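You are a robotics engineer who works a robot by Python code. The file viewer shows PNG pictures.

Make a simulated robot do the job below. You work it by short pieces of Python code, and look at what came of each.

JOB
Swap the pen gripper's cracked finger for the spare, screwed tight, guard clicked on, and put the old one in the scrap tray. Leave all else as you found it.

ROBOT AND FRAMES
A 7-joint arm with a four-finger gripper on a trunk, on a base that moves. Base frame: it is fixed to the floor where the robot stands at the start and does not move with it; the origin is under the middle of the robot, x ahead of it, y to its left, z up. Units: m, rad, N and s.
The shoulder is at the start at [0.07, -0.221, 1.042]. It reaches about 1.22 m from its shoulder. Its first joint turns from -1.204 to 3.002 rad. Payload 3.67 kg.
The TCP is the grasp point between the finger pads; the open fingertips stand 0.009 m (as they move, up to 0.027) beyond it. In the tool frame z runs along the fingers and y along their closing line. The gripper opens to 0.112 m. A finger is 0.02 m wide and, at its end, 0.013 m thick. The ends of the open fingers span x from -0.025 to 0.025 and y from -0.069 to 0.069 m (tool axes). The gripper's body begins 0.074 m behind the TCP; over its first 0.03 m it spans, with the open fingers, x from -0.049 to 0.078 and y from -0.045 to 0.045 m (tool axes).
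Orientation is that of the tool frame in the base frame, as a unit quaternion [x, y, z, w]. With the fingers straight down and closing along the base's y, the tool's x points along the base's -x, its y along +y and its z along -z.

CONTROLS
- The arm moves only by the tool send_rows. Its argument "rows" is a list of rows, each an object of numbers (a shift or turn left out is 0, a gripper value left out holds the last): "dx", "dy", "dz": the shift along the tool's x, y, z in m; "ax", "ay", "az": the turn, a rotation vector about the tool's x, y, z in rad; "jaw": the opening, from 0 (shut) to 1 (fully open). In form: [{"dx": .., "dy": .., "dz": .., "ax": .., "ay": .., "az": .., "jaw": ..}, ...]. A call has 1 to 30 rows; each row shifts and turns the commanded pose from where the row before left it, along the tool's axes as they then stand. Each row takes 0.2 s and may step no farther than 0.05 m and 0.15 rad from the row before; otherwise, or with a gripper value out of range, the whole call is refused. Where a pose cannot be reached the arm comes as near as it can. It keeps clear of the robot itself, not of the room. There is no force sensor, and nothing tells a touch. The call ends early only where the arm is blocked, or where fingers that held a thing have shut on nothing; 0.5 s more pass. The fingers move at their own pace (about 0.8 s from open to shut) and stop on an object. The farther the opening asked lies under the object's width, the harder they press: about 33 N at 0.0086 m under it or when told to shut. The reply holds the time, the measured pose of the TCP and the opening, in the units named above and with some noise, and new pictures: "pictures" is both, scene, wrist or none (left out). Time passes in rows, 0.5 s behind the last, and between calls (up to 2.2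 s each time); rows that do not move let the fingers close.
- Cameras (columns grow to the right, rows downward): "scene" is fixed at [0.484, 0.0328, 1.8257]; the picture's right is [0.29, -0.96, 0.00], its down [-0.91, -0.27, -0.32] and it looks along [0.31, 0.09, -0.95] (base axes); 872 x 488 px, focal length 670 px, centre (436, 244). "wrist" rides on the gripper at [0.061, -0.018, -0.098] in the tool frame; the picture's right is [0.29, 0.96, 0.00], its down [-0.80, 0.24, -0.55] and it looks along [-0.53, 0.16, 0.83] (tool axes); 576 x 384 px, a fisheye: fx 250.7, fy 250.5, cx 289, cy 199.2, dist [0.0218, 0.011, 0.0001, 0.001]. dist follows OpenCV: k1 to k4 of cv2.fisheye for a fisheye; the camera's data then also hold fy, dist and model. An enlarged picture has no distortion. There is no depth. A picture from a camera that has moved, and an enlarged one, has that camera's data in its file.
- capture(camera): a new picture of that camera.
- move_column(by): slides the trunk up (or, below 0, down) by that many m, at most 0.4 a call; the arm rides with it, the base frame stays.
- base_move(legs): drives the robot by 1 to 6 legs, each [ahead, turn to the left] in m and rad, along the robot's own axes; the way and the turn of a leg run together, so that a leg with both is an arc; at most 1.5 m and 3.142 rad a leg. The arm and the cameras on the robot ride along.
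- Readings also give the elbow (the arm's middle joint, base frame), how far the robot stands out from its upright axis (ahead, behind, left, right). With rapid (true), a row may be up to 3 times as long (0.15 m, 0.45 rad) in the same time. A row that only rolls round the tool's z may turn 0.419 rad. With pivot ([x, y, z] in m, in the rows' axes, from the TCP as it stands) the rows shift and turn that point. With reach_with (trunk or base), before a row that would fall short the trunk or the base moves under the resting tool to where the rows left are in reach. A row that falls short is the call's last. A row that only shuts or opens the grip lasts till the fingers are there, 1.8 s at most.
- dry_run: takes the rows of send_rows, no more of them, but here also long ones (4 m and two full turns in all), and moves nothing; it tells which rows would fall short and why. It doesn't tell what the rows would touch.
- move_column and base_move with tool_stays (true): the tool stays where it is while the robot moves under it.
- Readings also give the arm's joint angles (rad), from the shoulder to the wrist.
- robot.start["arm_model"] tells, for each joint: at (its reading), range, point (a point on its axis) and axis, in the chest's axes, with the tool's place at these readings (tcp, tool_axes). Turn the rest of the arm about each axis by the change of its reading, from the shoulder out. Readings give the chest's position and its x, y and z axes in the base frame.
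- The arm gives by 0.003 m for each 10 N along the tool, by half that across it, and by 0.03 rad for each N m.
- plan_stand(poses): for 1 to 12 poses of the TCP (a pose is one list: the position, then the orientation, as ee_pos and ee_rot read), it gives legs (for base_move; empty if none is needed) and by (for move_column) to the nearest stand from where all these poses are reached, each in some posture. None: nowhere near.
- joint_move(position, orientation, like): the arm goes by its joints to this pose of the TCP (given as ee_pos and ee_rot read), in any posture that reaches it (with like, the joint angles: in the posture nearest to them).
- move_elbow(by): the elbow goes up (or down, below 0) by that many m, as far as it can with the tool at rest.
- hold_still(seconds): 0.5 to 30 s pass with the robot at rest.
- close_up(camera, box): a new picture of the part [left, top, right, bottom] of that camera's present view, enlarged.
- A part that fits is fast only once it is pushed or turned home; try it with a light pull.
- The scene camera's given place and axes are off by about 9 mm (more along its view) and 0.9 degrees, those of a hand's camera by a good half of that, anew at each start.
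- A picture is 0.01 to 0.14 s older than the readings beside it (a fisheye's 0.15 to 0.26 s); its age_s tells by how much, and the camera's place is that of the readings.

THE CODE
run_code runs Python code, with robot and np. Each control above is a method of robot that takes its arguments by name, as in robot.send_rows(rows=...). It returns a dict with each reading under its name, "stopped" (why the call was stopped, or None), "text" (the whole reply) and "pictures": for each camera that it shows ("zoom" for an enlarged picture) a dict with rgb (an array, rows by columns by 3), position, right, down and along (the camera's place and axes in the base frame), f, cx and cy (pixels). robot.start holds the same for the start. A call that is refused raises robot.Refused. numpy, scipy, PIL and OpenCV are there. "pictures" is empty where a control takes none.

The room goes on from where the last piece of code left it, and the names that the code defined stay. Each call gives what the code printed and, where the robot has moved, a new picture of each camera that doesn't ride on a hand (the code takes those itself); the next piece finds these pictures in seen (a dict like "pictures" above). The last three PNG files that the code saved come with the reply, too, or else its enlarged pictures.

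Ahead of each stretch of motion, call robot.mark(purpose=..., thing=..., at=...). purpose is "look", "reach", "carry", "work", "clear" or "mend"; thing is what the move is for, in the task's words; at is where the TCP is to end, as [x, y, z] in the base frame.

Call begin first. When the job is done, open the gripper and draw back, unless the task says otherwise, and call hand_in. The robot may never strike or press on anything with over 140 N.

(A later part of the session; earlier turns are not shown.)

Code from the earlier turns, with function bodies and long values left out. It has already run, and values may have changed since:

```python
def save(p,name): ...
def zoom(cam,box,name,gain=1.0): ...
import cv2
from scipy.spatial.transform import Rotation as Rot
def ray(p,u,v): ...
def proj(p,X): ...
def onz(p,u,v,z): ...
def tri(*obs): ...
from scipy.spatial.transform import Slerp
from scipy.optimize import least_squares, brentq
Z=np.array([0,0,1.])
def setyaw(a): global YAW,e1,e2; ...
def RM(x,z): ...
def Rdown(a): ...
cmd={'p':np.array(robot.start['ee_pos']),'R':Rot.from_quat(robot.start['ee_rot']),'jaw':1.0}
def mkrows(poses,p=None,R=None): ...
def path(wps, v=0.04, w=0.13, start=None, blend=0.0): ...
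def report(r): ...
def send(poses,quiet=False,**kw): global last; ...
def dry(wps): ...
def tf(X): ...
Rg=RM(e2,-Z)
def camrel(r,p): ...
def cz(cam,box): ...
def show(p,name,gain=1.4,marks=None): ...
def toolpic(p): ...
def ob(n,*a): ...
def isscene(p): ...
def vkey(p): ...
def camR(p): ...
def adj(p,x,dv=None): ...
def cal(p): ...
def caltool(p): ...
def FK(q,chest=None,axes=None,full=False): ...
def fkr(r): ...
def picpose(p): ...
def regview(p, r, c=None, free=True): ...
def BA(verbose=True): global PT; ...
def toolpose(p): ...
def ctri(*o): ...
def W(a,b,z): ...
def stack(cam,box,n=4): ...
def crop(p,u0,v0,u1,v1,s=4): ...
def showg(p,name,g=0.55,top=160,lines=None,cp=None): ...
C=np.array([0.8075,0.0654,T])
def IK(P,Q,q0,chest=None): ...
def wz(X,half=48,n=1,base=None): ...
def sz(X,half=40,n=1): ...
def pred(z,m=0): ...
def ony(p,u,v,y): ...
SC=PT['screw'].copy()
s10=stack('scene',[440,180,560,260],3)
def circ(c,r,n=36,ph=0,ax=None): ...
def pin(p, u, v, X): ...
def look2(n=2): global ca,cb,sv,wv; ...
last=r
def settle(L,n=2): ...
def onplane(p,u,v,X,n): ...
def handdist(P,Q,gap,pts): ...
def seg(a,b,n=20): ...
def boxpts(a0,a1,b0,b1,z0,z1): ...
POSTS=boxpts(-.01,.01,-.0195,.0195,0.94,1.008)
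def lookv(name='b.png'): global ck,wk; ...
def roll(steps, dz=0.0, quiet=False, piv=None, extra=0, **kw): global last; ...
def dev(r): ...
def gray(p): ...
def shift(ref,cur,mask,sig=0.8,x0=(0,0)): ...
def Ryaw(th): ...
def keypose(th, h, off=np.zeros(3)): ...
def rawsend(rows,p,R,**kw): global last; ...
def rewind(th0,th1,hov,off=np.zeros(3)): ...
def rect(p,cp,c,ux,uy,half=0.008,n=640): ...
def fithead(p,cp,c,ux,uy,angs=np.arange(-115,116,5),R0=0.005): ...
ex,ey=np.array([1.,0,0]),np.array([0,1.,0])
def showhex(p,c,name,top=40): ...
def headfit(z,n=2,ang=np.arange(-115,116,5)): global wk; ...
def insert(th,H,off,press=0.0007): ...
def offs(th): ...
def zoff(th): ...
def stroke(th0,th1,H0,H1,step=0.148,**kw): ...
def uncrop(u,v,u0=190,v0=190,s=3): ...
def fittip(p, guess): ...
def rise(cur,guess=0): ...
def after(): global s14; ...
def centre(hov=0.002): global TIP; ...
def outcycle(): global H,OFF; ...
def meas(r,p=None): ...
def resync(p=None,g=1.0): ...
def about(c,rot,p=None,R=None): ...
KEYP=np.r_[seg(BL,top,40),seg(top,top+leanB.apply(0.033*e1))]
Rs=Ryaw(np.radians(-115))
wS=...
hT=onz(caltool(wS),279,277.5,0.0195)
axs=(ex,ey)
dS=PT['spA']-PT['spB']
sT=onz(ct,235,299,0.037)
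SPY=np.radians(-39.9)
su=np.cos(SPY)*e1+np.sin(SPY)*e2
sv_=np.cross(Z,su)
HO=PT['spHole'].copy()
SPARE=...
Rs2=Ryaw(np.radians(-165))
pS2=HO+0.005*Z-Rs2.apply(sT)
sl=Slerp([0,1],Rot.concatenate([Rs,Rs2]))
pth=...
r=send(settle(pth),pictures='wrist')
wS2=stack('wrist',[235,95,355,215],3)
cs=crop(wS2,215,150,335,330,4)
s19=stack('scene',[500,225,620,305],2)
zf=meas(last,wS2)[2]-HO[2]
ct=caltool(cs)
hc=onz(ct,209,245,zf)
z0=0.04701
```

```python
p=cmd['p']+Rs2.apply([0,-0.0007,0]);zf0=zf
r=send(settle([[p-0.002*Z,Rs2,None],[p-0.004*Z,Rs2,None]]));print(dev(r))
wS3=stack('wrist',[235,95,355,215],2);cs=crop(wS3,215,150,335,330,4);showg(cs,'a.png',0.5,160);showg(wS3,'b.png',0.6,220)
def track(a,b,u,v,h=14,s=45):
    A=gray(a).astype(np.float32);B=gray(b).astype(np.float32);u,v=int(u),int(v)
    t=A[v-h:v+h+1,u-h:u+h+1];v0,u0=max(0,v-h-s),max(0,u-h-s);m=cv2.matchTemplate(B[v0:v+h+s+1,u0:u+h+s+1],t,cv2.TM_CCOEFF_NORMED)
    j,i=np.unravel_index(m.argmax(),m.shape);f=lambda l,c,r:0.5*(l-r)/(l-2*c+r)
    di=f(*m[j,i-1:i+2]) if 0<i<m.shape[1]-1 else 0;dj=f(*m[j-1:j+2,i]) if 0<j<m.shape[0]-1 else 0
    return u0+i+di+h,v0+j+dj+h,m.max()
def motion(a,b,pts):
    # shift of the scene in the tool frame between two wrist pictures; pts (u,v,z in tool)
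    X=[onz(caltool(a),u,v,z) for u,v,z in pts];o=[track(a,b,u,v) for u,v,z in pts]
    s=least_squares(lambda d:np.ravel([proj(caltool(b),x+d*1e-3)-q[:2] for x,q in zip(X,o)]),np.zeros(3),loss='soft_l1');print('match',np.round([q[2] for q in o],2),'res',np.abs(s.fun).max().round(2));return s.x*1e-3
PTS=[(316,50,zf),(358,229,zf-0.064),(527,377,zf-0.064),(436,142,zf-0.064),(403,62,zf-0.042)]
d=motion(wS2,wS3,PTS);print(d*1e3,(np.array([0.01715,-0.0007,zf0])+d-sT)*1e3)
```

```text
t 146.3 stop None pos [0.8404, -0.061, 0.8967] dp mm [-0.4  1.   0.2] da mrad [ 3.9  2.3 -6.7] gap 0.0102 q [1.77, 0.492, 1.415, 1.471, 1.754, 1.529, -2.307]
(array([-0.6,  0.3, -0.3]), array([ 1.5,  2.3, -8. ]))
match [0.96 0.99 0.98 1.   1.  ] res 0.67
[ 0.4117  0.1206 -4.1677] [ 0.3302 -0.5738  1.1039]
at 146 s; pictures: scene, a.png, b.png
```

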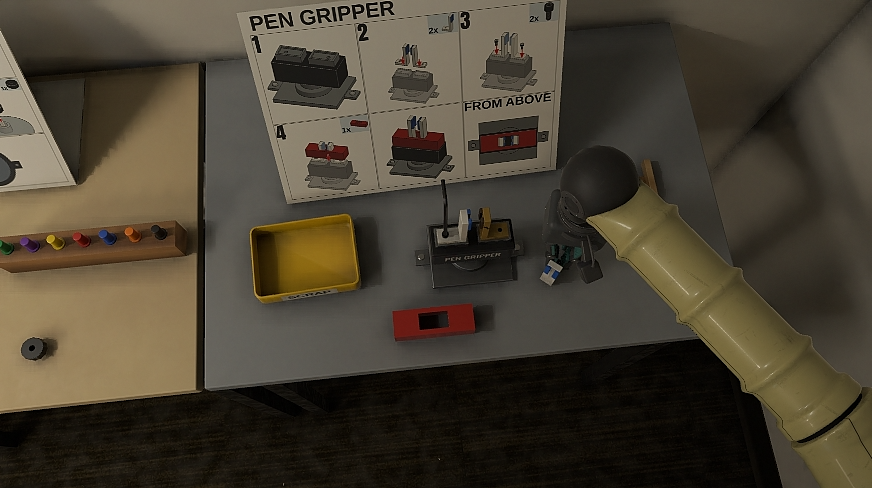

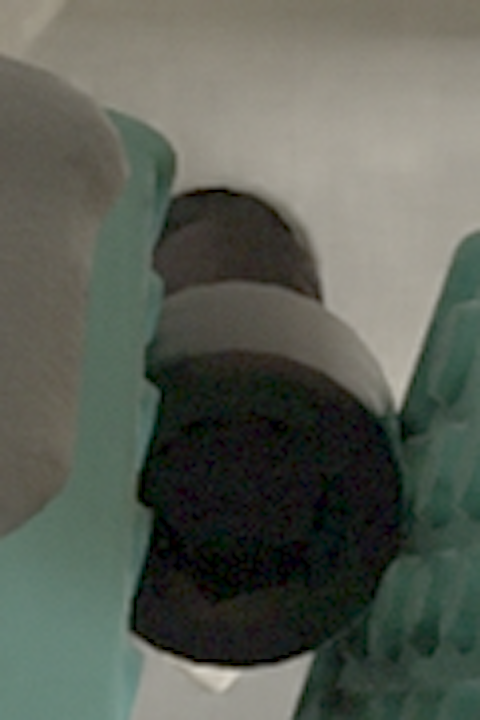

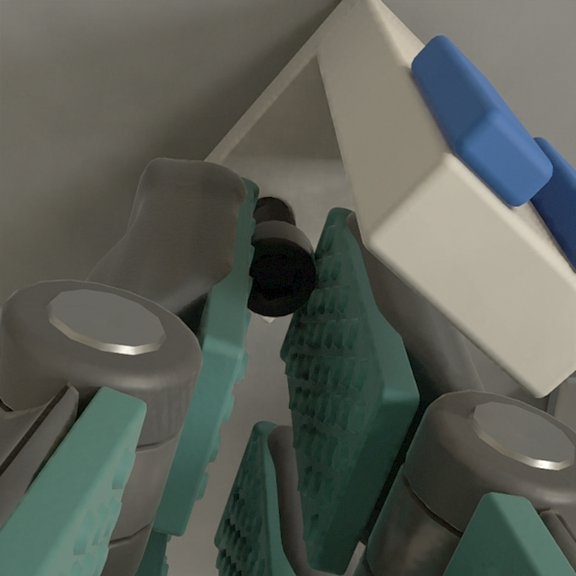

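```python
p=cmd['p']+Rs2.apply([0.0003,-0.0005,0])
r=send(settle([[p-h*Z,Rs2,None] for h in (0.0003,0.0015,0.003,0.005,0.0075)]));print(dev(r))
wS4=stack('wrist',[235,95,355,215],2);cs=crop(wS4,215,150,335,330,4);showg(cs,'a.png',0.5,160);showg(wS4,'b.png',0.6,220)
s20=stack('scene',[500,225,620,305],2);showg(s20,'c.png',0.6,160)
print(track(s19,s20,383,213),track(s19,s20,383,370))
```

```text
t 147.8 stop None pos [0.8403, -0.0622, 0.8891] dp mm [-0.3  0.3  0.1] da mrad [ 3.9  2.3 -6.7] gap 0.0102 q [1.763, 0.494, 1.412, 1.475, 1.749, 1.52, -2.306]
(array([-0.8,  0.7, -0. ]), array([ 3.4,  2.1, -7.3]))
(np.float64(382.6383692622185), np.float64(213.67227214574814), np.float32(0.8041469)) (np.float64(382.6039734184742), np.float64(370.5542769730091), np.float32(0.9749469))
at 148 s; pictures: scene, a.png, b.png, c.png
```

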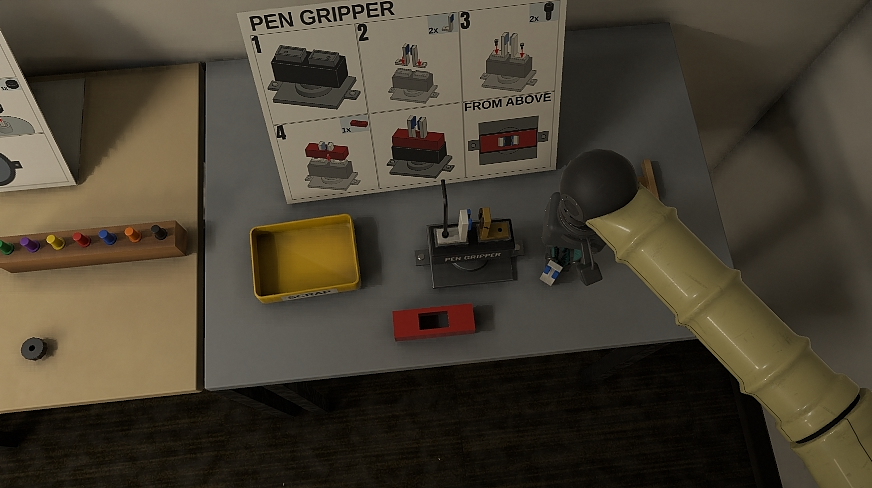

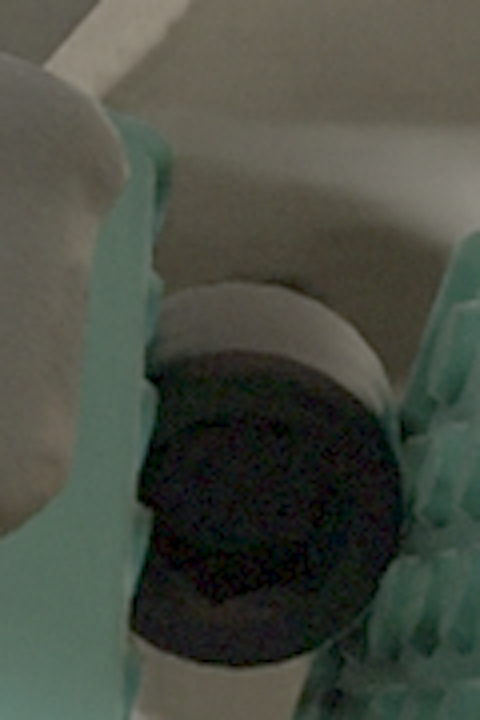

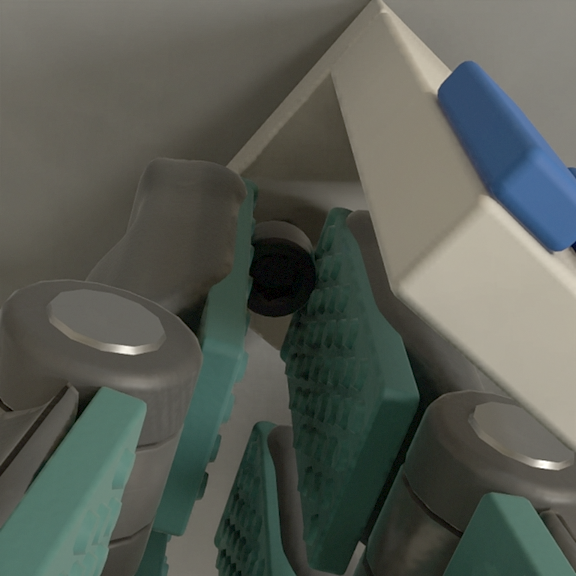

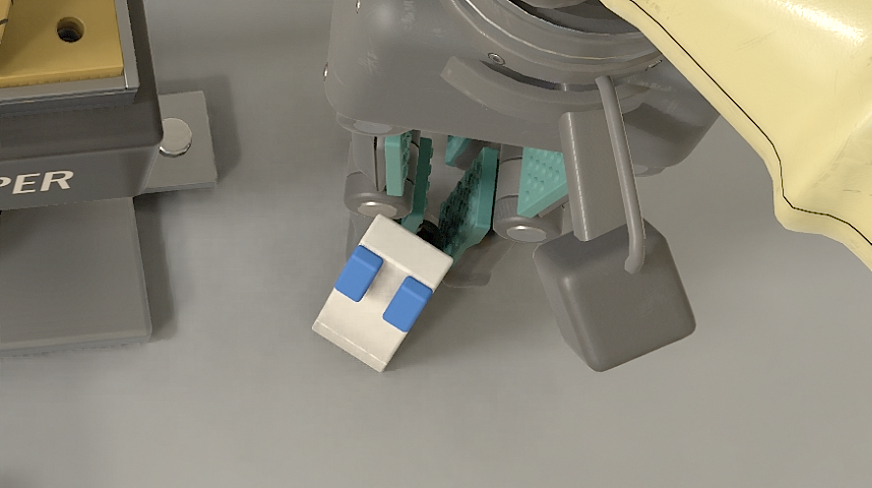

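```python
p=cmd['p'].copy()
robot.mark(purpose='clear',thing='loose screw',at=(p+0.08*Z+0.008*su).tolist())
r=send([[p-0.0005*Z,Rs2,None],[p-0.0005*Z,Rs2,0.15]]+path([(p+0.014*Z-Rs2.apply([0.004,0,0]),Rs2,None,0.008),(p+0.08*Z+0.008*su,Rs2,None,0.035)]))
pF=W(0.0003,-0.0306,1.0145)
robot.mark(purpose='reach',thing='cracked finger',at=pF.tolist())
sl=Slerp([0,1],Rot.concatenate([Rs2,Rg]))
pth=path([(W(-0.005,-0.09,1.04),sl(0.65),0.36),(pF+0.034*Z-0.004*e2,Rg,None),(pF+0.022*Z,Rg,None)],w=0.145)
print([round(float(handdist(p,Q,0.04,np.r_[SPARE,POSTS,KEYP]))*1e3,1) for p,Q,_ in pth])
r=send(settle(pth),pictures='wrist');regview(r['pictures']['wrist'],r,cmd);print(dev(r));save(r['pictures']['wrist'],'b.png')
wv=stack('wrist',[215,85,365,235],1);showg(wv,'a.png',0.6,220,lines=[[W(a,b,1.008) for a,b in[(-.0096,-.0194),(.0101,-.0194),(.0101,-.0099),(-.0096,-.0099),(-.0096,-.0194)]]])
s21=stack('scene',[500,225,620,305],2);showg(s21,'c.png',0.6,160)
```

```text
t 149.7 stop None pos [0.8485, -0.0658, 0.9688] dp mm [ 0.2 -0.9 -0.2] da mrad [ 3.9  2.3 -6.7] gap 0.0162 q [1.829, 0.476, 1.459, 1.412, 1.801, 1.614, -2.342]
[34.8, 44.1, 46.0, 44.4, 38.4, 33.7, 24.8, 16.7, 13.0, 16.6, 9.8]
t 152.6 stop None pos [0.82, 0.0381, 1.035] dp mm [ 0.4  0.8 -1.5] da mrad [ 0.6 -2.8 -9.2] gap 0.0405 q [1.962, 0.321, 1.398, 1.368, 1.937, 1.604, -0.939]
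(array([-0.3,  1.3, -1.1]), array([-2.1, -4.1, -7.2]))
at 153 s; pictures: scene, b.png, a.png, c.png
```

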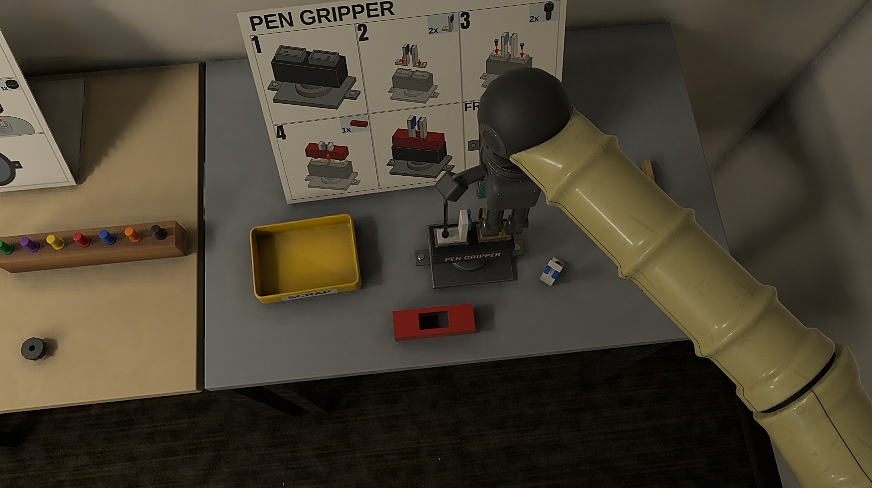

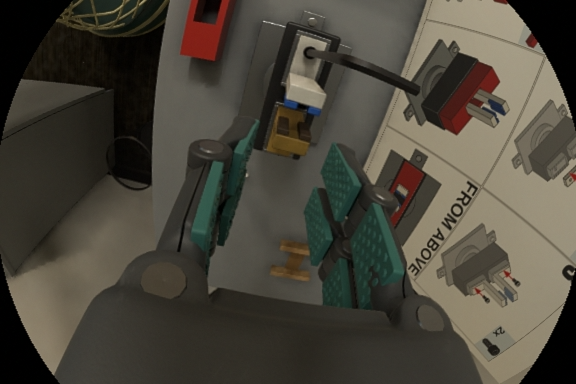

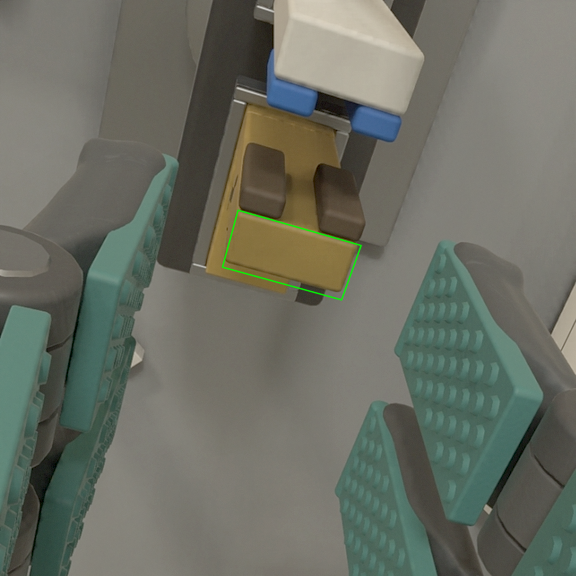

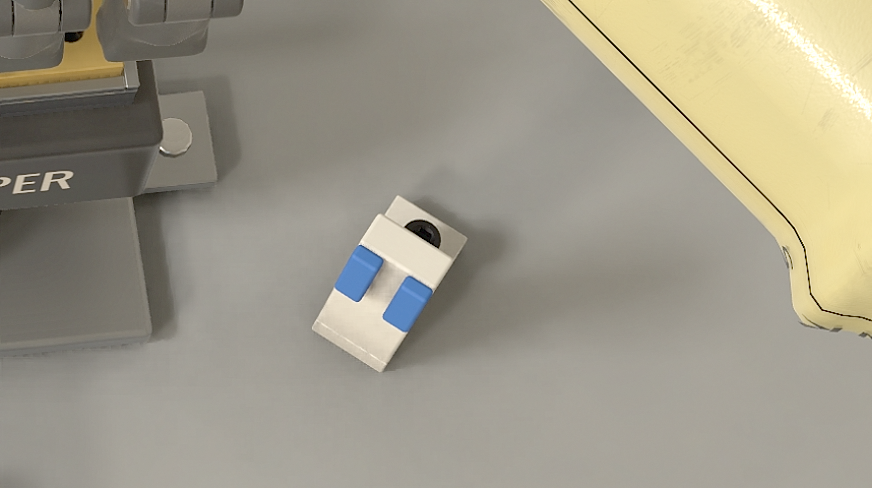

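```python
resync(wv,0.7);cmd['R']=Rot.from_rotvec([0,-0.001,-0.007])*cmd['R']
r=send(path([(pF,Rg,None)],v=0.011)+[[pF,Rg,0.0]])
if 0.018<r['finger_gap']<0.023:
    robot.mark(purpose='carry',thing='cracked finger',at=W(0.005,0.24,0.933).tolist())
    r=send(path([(pF+0.006*Z,Rg,None,0.003),(pF+0.02*Z,Rg,None,0.007)]),pictures='wrist');print(dev(r))
    save(r['pictures']['wrist'],'a.png')
    s22=stack('scene',[440,180,560,260],1);showg(s22,'b.png',0.6,160)
    sT_=stack('scene',[235,200,385,310],1);showg(sT_,'c.png',0.7,160)
```

```text
resync mm [-0.1  0.9 -1.4]
t 153.8 stop None pos [0.8194, 0.0368, 1.0162] dp mm [-0.2 -0.5  1.7] da mrad [-0.6 -4.4  0.8] gap 0.0201 q [1.944, 0.33, 1.388, 1.388, 1.923, 1.58, -0.939]
t 155.0 stop None pos [0.8191, 0.0376, 1.0366] dp mm [-0.5  0.3  2.1] da mrad [-0.6 -4.4  2.5] gap 0.0201 q [1.962, 0.325, 1.396, 1.372, 1.937, 1.602, -0.948]
(array([-0.7, -0.7, -0.2]), array([-2.2, -4. ,  1. ]))
at 155 s; pictures: scene, a.png, b.png, c.png
```

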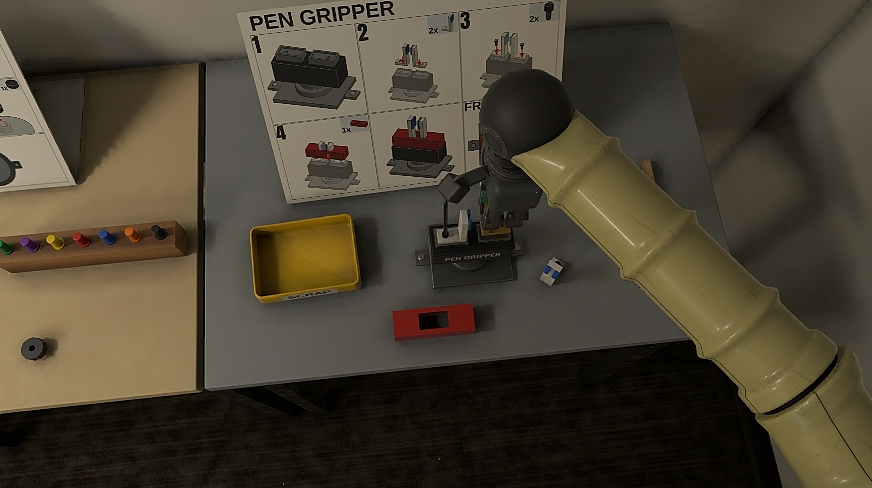

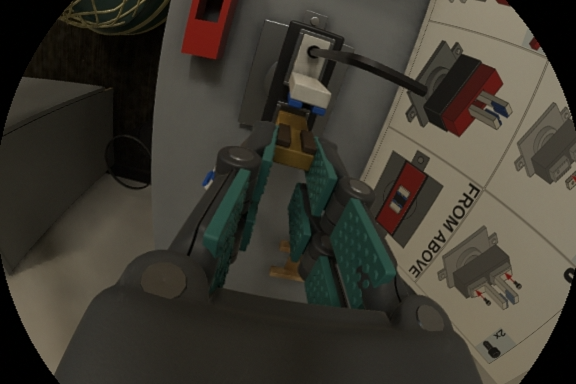

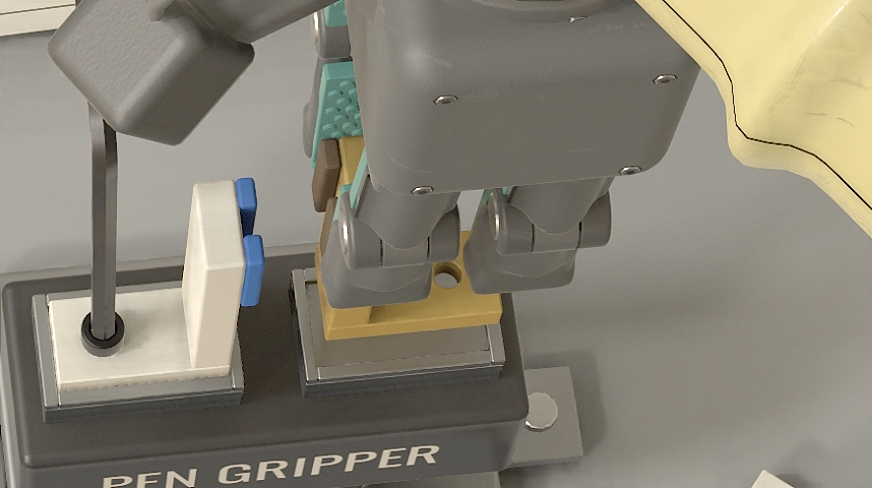

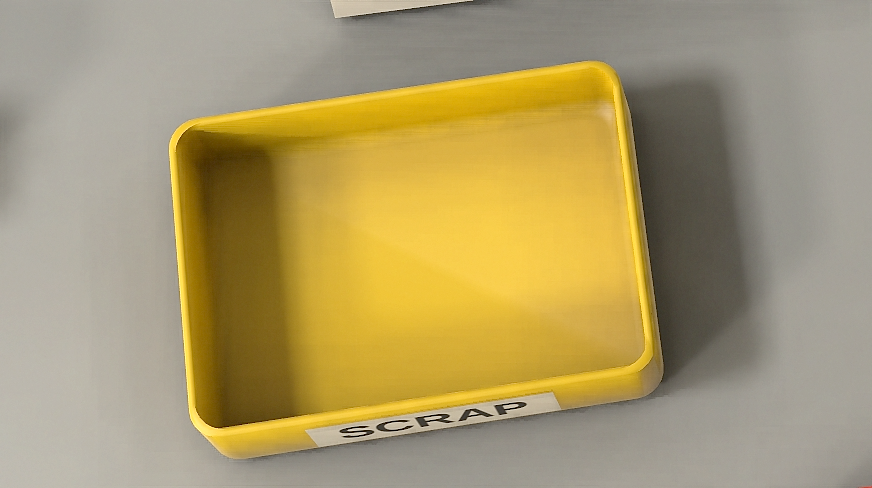

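```python
tc=tf(onz(cal(sT_),410,243,0.893));print(tc)
Rt=Ryaw(np.radians(-30));sl=Slerp([0,1],Rot.concatenate([Rg,Rt]))
pT=W(tc[0],tc[1],0.9335)
pth=path([(W(-0.035,-0.03,1.04),Rg,None),(W(-0.065,-0.005,1.04),Rg,None),(W(-0.075,0.06,1.04),sl(0.25),None),(W(-0.055,0.14,1.035),sl(0.6),None),(W(tc[0]-0.01,tc[1]-0.02,1.01),sl(0.95),None),(pT+0.02*Z,Rt,None,0.03),(pT,Rt,None,0.007)],w=0.145)
print([round(float(handdist(p,Q,0.02,np.r_[POSTS[POSTS@e2>C@e2],KEYP]))*1e3,1) for p,Q,_ in pth])
r=send(settle(pth,1),pictures='wrist');print(dev(r));save(r['pictures']['wrist'],'a.png')
wv=stack('wrist',[235,65,355,185],1);showg(wv,'b.png',0.7,220)
s23=stack('scene',[440,180,560,260],4);showg(s23,'c.png',0.6,160)
```

```text
[0.0089 0.2384 0.042 ]
[12.6, 31.4, 36.9, 49.5, 57.0, 65.2, 80.3, 94.1, 110.2, 127.9, 128.5, 132.2, 138.3, 138.3, 138.2, 138.1]
t 158.6 stop None pos [0.7239, 0.2884, 0.9344] dp mm [ 0.2 -0.3  0.9] da mrad [2.7 3.6 2.7] gap 0.0201 q [1.969, -0.063, 1.264, 1.312, 2.053, 1.377, 0.342]
(array([-0.6,  0.2,  0.6]), array([1.3, 4.1, 2.3]))
at 159 s; pictures: scene, a.png, b.png, c.png
```

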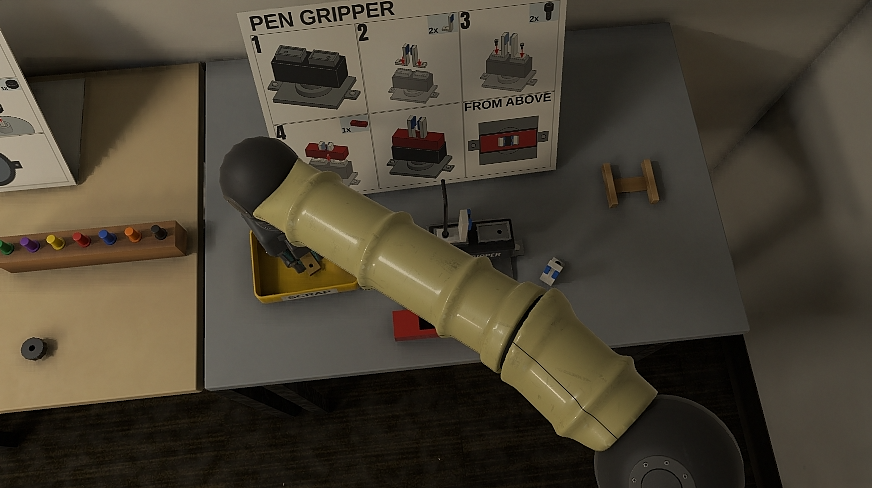

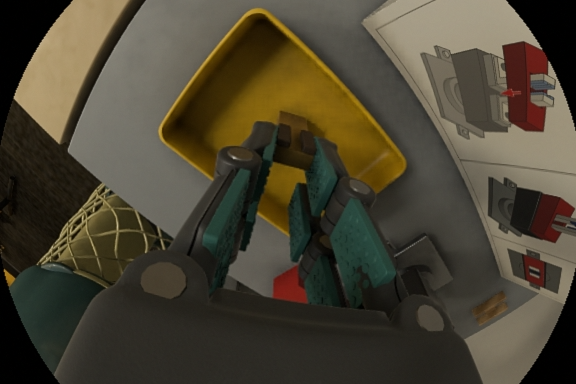

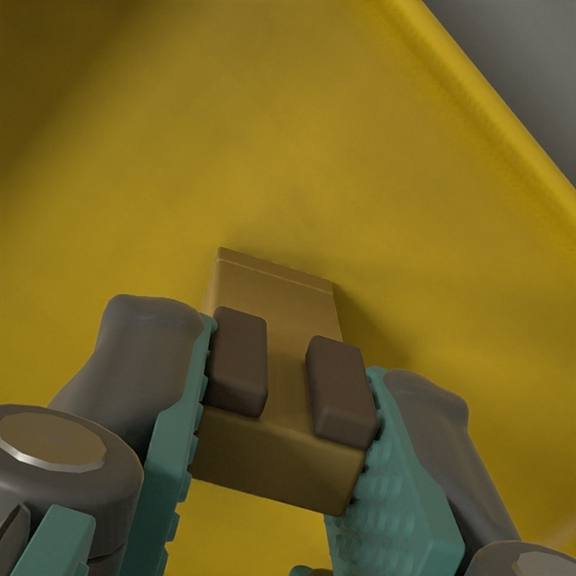

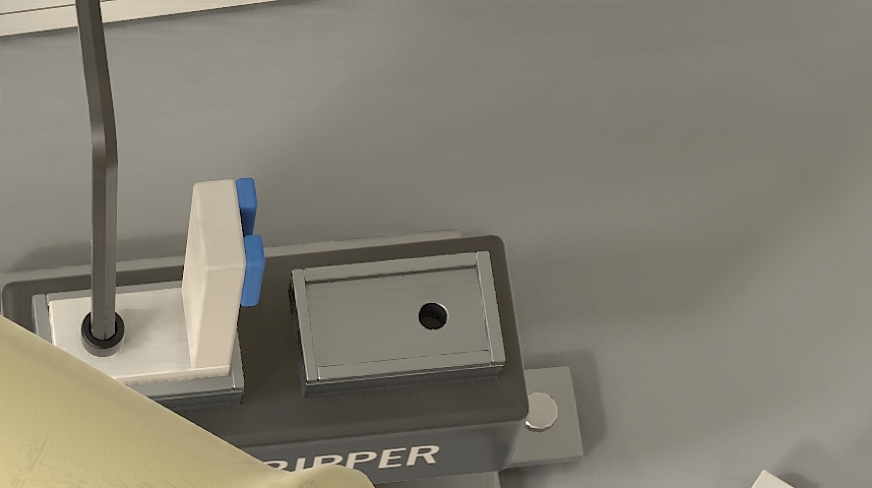

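```python
p=pT-0.0015*Z
r=send([[p,Rt,None],[p,Rt,None]],quiet=True)
robot.mark(purpose='clear',thing='cracked finger',at=(p+0.04*Z).tolist())
r=send([[p,Rt,0.36]]+path([(p+0.04*Z,Rt,None,0.02)]))
Rp=RM(su,-Z);pP=HO-0.0073*su;pP[2]=0.9295
robot.mark(purpose='reach',thing='spare finger',at=pP.tolist())
sl=Slerp([0,1],Rot.concatenate([Rt,Rp]))
pth=path([(W(-0.03,0.19,1.0),sl(0.15),None),(W(-0.08,0.09,1.01),sl(0.4),None),(W(-0.085,-0.02,1.005),sl(0.7),None),(W(-0.05,-0.10,0.985),sl(0.95),None),(pP+0.025*Z,Rp,None,0.025)],v=0.045,w=0.145)
print([round(float(handdist(p,Q,0.04,np.r_[POSTS,SPARE,KEYP]))*1e3,1) for p,Q,_ in pth])
r=send(settle(pth),pictures='wrist');regview(r['pictures']['wrist'],r,cmd);print(dev(r));save(r['pictures']['wrist'],'b.png')
def FP(a,b,z): return HO+a*su+b*sv_+z*Z
wv=stack('wrist',[215,95,365,245],2);showg(wv,'a.png',0.6,220,lines=[[FP(a,b,0.0645) for a,b in[(-.0185,-.01),(-.0185,.01),(-.028,.01),(-.028,-.01),(-.0185,-.01)]],[FP(a,b,0) for a,b in[(-.0185,-.01),(.011,-.01),(.011,.01),(-.0185,.01)]]])
```

```text
t 160.3 stop None pos [0.7235, 0.2879, 0.9735] dp mm [-0.2 -0.8  1.5] da mrad [1.8 5.4 0. ] gap 0.0401 q [2.002, -0.059, 1.292, 1.292, 2.079, 1.422, 0.328]
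[125.2, 113.4, 86.0, 60.8, 54.4, 49.3, 46.2, 38.7, 22.8, 30.6, 34.5, 19.9, 10.8]
t 163.5 stop None pos [0.8184, -0.0614, 0.9554] dp mm [1.7 0.  0.9] da mrad [ 0.6  4.  -1.2] gap 0.0401 q [2.124, 0.414, 0.995, 1.513, 2.115, 1.312, 1.178]
(array([ 2.1, -0.6,  1.2]), array([ 1.3,  4. , -1.5]))
at 163 s; pictures: scene, b.png, a.png
```

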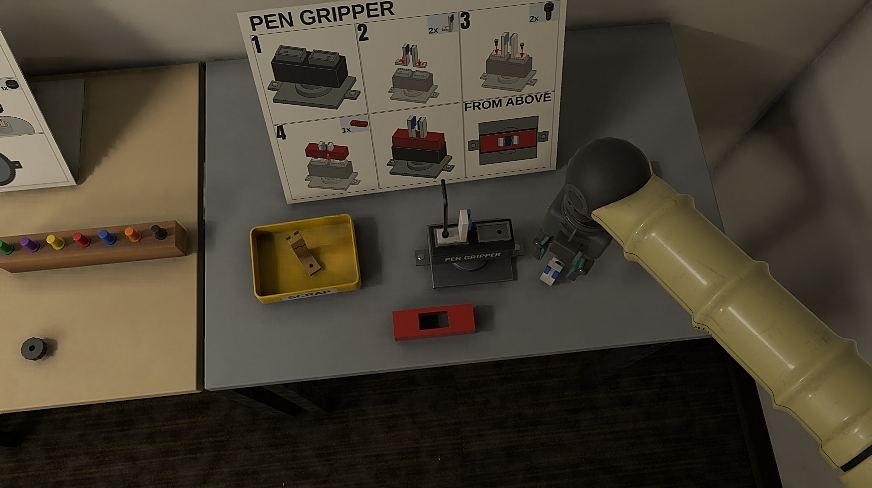

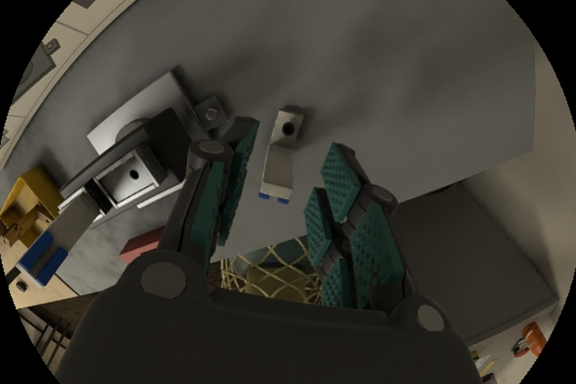

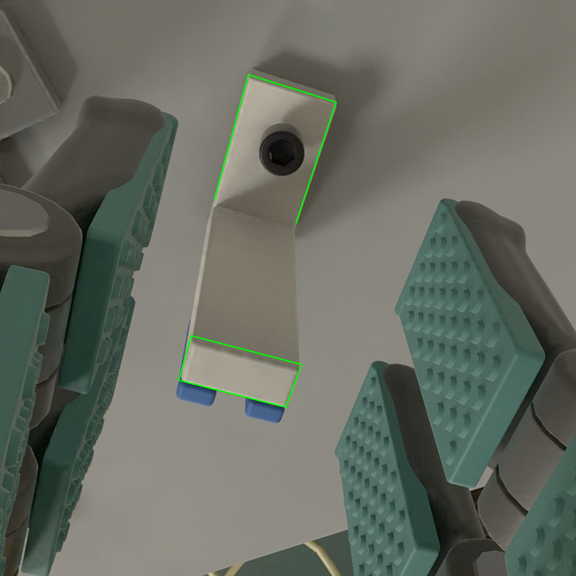

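```python
resync(wv,0.6)
r=send(path([(pP,Rp,0.3)],v=0.009)+[[pP,Rp,None],[pP,Rp,0.0],[pP,Rp,None]]);print(dev(r))
wF0=stack('wrist',[235,85,345,195],2);showg(wF0,'a.png',0.6,220);zF0=meas(r,wF0)[2]-HO[2];print(zF0)
if 0.018<r['finger_gap']<0.023:
    Ru=RM(-e2,-Z);pU=np.r_[(SC+0.0073*e2)[:2],pP[2]+0.9436-HO[2]]
    robot.mark(purpose='carry',thing='spare finger',at=pU.tolist())
    r=send(settle(path([(pP+0.006*Z,Rp,None,0.003),(pP+0.03*Z,Rp,None,0.012)]),1))
    wF1=stack('wrist',[235,85,345,195],3);showg(wF1,'b.png',0.6,220)
```

```text
resync mm [ 1.6 -0.3  0.8]
t 165.3 stop None pos [0.8168, -0.0617, 0.9298] dp mm [ 0.1 -0.3  0.3] da mrad [ 0.6  4.  -1.2] gap 0.02 q [2.103, 0.414, 0.981, 1.531, 2.096, 1.278, 1.19]
(array([ 0.6, -0.1, -0.4]), array([ 0.8,  4.4, -0. ]))
0.07072298594126769
t 166.5 stop None pos [0.8154, -0.0632, 0.9595] dp mm [-1.3 -1.8  0. ] da mrad [ 2.6  3.7 -1.2] gap 0.02 q [2.131, 0.417, 0.995, 1.52, 2.119, 1.312, 1.18]
at 167 s; pictures: scene, a.png, b.png
```

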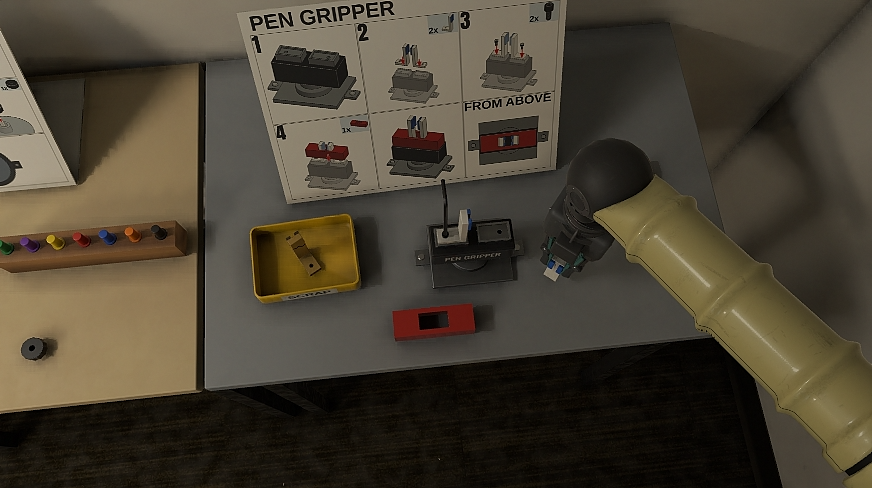

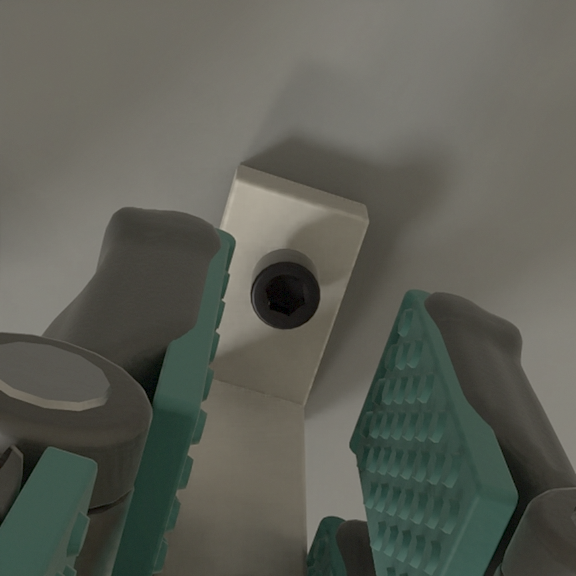

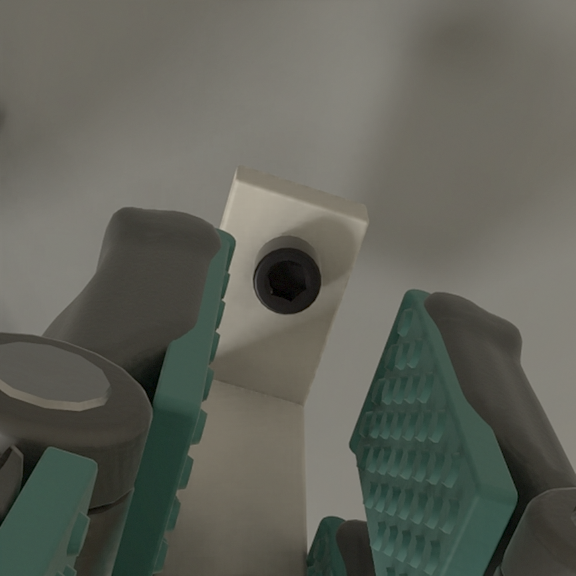

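```python
ct=caltool(wF1);fa=onz(ct,237,179,zF0);fb=onz(ct,368,222,zF0);print(fa*1e3,fb*1e3,onz(ct,287,281,zF0-0.006)*1e3)
fm=(fa+fb)/2;FM=(PT['ftF']+PT['ftB'])/2
pU=FM-Ru.apply(fm);print(pU,tf(pU))
sl=Slerp([0,1],Rot.concatenate([Rp,Ru]))
pth=path([(W(-0.03,-0.11,1.015),sl(0.5),None),(W(-0.012,-0.085,1.04),sl(0.85),None),(pU+0.025*Z-0.015*e2,Ru,None),(pU+0.016*Z-0.002*e2,Ru,None),(pU+0.007*Z,Ru,None,0.005)],v=0.03,w=0.12)
print([round(float(handdist(p,Q,0.02,np.r_[POSTS[POSTS@e2>C@e2+0.004],KEYP]))*1e3,1) for p,Q,_ in pth])
r=send(settle(pth),pictures='wrist');regview(r['pictures']['wrist'],r,cmd);print(dev(r))
wF2=stack('wrist',[235,85,345,195],3);showg(wF2,'a.png',0.6,220)
s24=stack('scene',[440,180,560,260],3);showg(s24,'c.png',0.6,160)
```

```text
[19.5313 -9.279  70.723 ] [19.2214 10.2535 70.723 ] [ 9.5653  1.075  64.723 ]
[0.8195 0.0385 1.0144] [ 0.0007 -0.0295  0.1634]
[75.9, 79.3, 80.0, 81.6, 76.7, 70.0, 63.8, 45.3, 26.3, 13.0, 12.0, 11.0]
t 169.4 stop None pos [0.8194, 0.0384, 1.0222] dp mm [-0.1 -0.1  0.8] da mrad [5.5 1.1 0.5] gap 0.02 q [2.232, 0.206, 0.927, 1.382, 2.325, 1.312, 2.028]
(array([-0.6,  0.8,  1.2]), array([3.6, 0.4, 1.8]))
at 169 s; pictures: scene, a.png, c.png
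```

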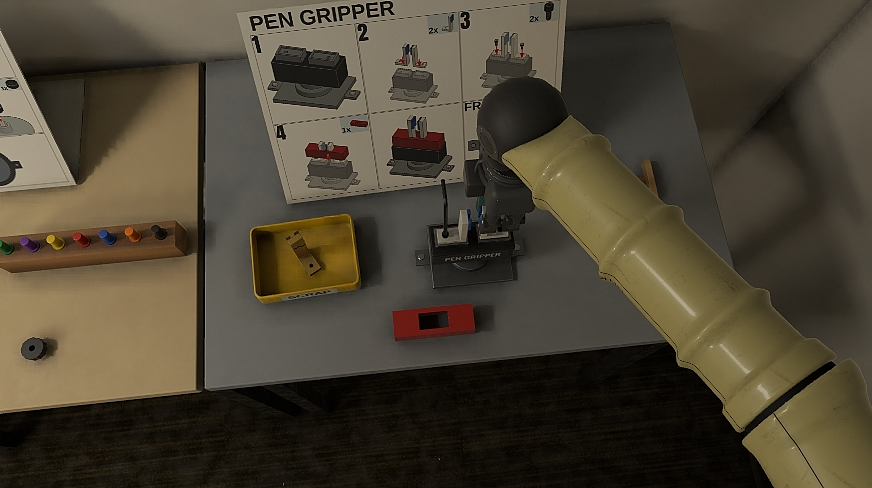

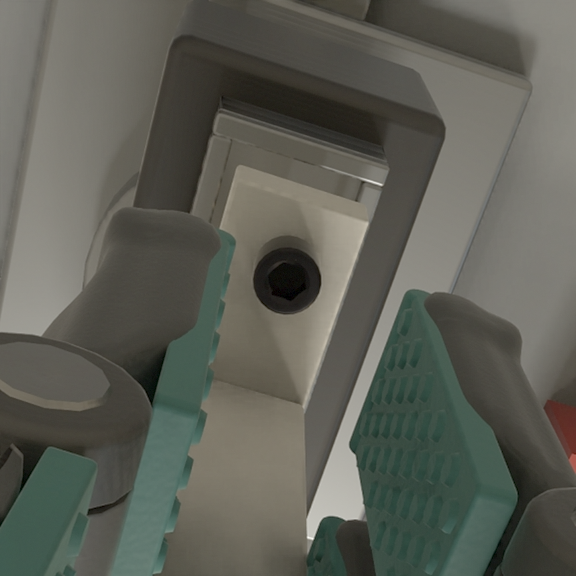

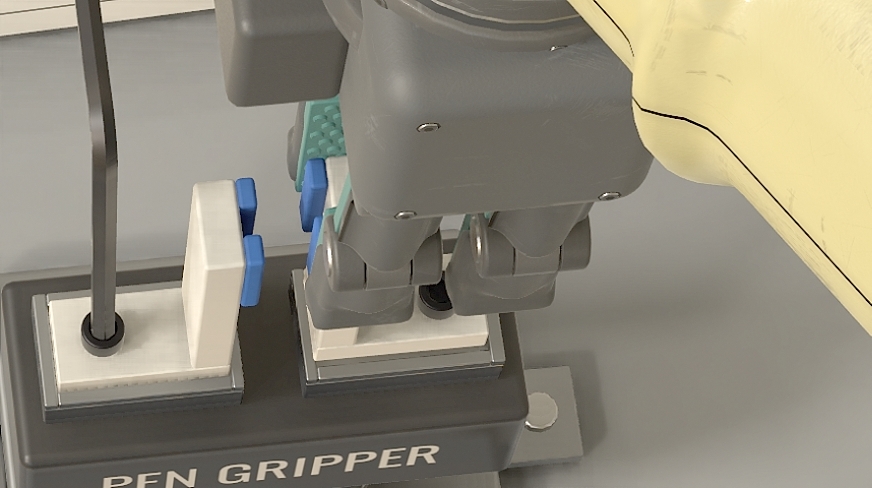

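```python
cF=crop(wF2,185,90,405,250,4);showg(cF,'a.png',0.7,200)
cG=crop(s24,285,300,515,400,4);cG0=crop(s10,285,300,515,400,4);cG1=crop(s23,285,300,515,400,4)
showg({'rgb':np.concatenate([cG['rgb'],cG0['rgb']],0)},'b.png',0.7,180)
showg(crop(s23,280,235,520,400,4),'c.png',0.7,120)
```

```text
at 169 s; pictures: a.png, b.png, c.png
```

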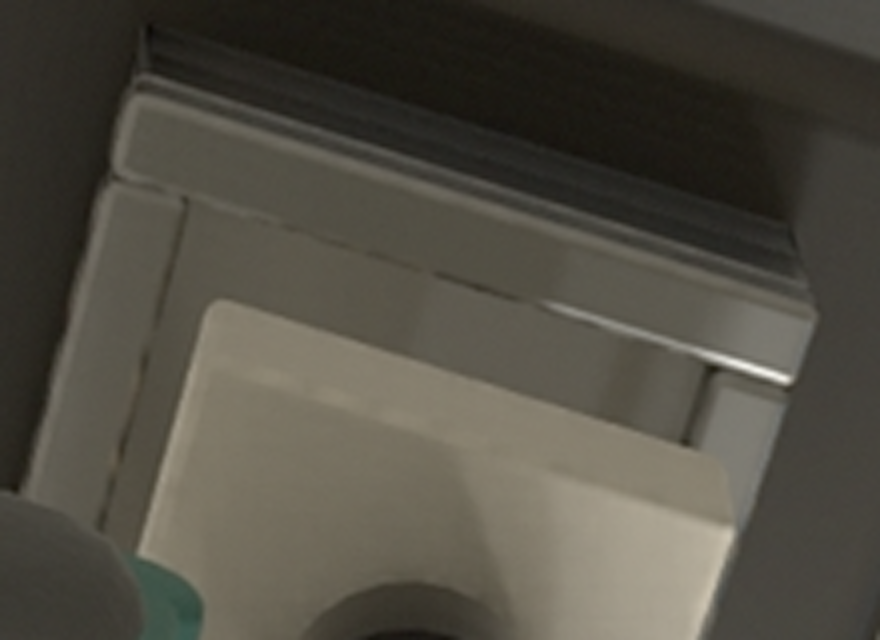

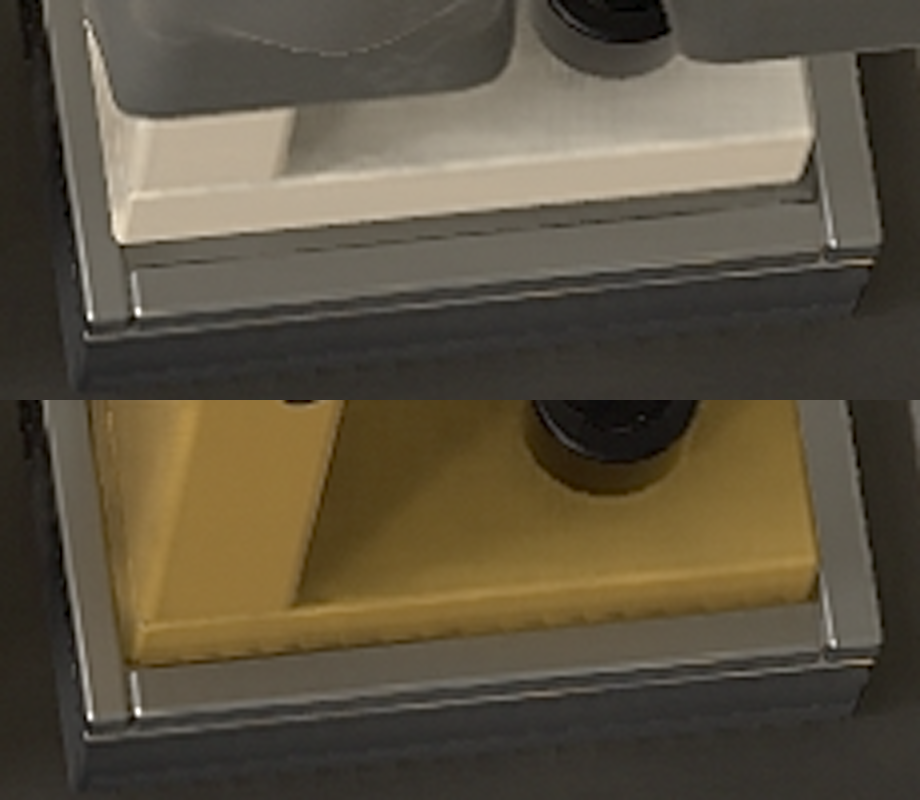

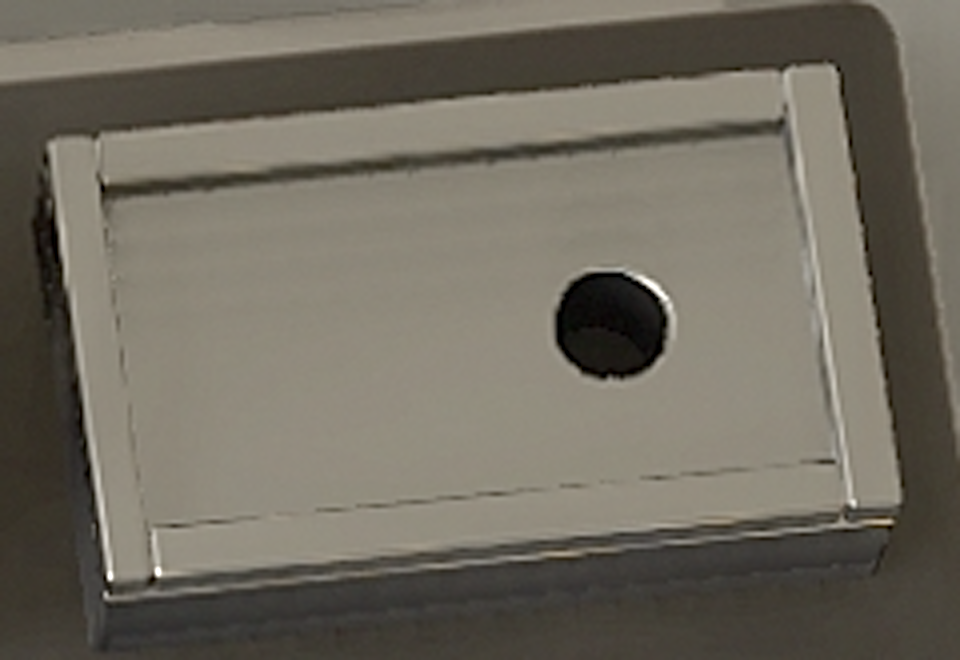

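```python
def footoff(cF,pk,cG,ft):
    ct=caltool(cF)
    for h in (0.005,0.006,0.007,0.008) if meas(last)[2]-pU[2]>0.0055 else (0.0025,0.0035,0.0045):
        zw=zF0+h+0.0045
        A=[onz(ct,*uv,zw) for uv in pk];B=[onz(ct,*uv,zF0) for uv in[(203,358),(738,529)]]
        dw=Ru.apply(np.mean(B,0)-np.mean(A,0));ang=lambda L:np.arctan2(*(L[1]-L[0])[:2])
        N=[tf(onz(cal(cG),*uv,0.9436+h)) for uv in ft];O=[tf(onz(cal(cG0),*uv,0.9436)) for uv in[(143,225),(817,160)]]
        print(h,'wrist',np.round([dw@e1*1e3,dw@e2*1e3],2),'yaw',round(np.degrees(ang(B)-ang(A)),2),'w',round(np.linalg.norm(A[1]-A[0])*1e3,2),round(np.linalg.norm(B[1]-B[0])*1e3,2),'scene',((np.mean(N,0)-np.mean(O,0))[:2]*1e3).round(2),'yaw',round(np.degrees(ang(N)-ang(O)),2))
footoff(cF,[(186,197),(712,365)],cG,[(127,196),(814,128)])
```

```text
0.005 wrist [-1.57  2.92] yaw -0.3 w 20.21 19.89 scene [0.14 0.99] yaw 359.84
0.006 wrist [-1.48  2.69] yaw -0.3 w 20.32 19.89 scene [-0.21  1.13] yaw 359.84
0.007 wrist [-1.4   2.47] yaw -0.3 w 20.43 19.89 scene [-0.55  1.27] yaw 359.84
0.008 wrist [-1.31  2.24] yaw -0.3 w 20.55 19.89 scene [-0.89  1.41] yaw 359.84
at 169 s; pictures: none, as the robot has not moved
```

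```python
p=cmd['p']+0.0012*e1-0.0018*e2
r=send(settle([[p-0.001*Z,Ru,None],[p-0.0025*Z,Ru,None],[p-0.004*Z,Ru,None]]));print(dev(r))
def lookF():
    global wF2,s24,cF,cG
    wF2=stack('wrist',[235,85,345,195],3);s24=stack('scene',[440,180,560,260],3)
    cF=crop(wF2,185,90,405,330,4);showg(cF,'a.png',0.7,200)
    cG=crop(s24,285,300,515,400,4);showg({'rgb':np.concatenate([cG['rgb'],cG0['rgb']],0)},'b.png',0.7,180)
lookF()
```

```text
t 170.5 stop None pos [0.8205, 0.0385, 1.018] dp mm [-0.8  1.2  0.6] da mrad [5.5 1.1 0.5] gap 0.02 q [2.227, 0.206, 0.925, 1.381, 2.321, 1.309, 2.028]
(array([-0.6,  0.8,  0.9]), array([2. , 0.4, 0.8]))
at 171 s; pictures: scene, a.png, b.png
```

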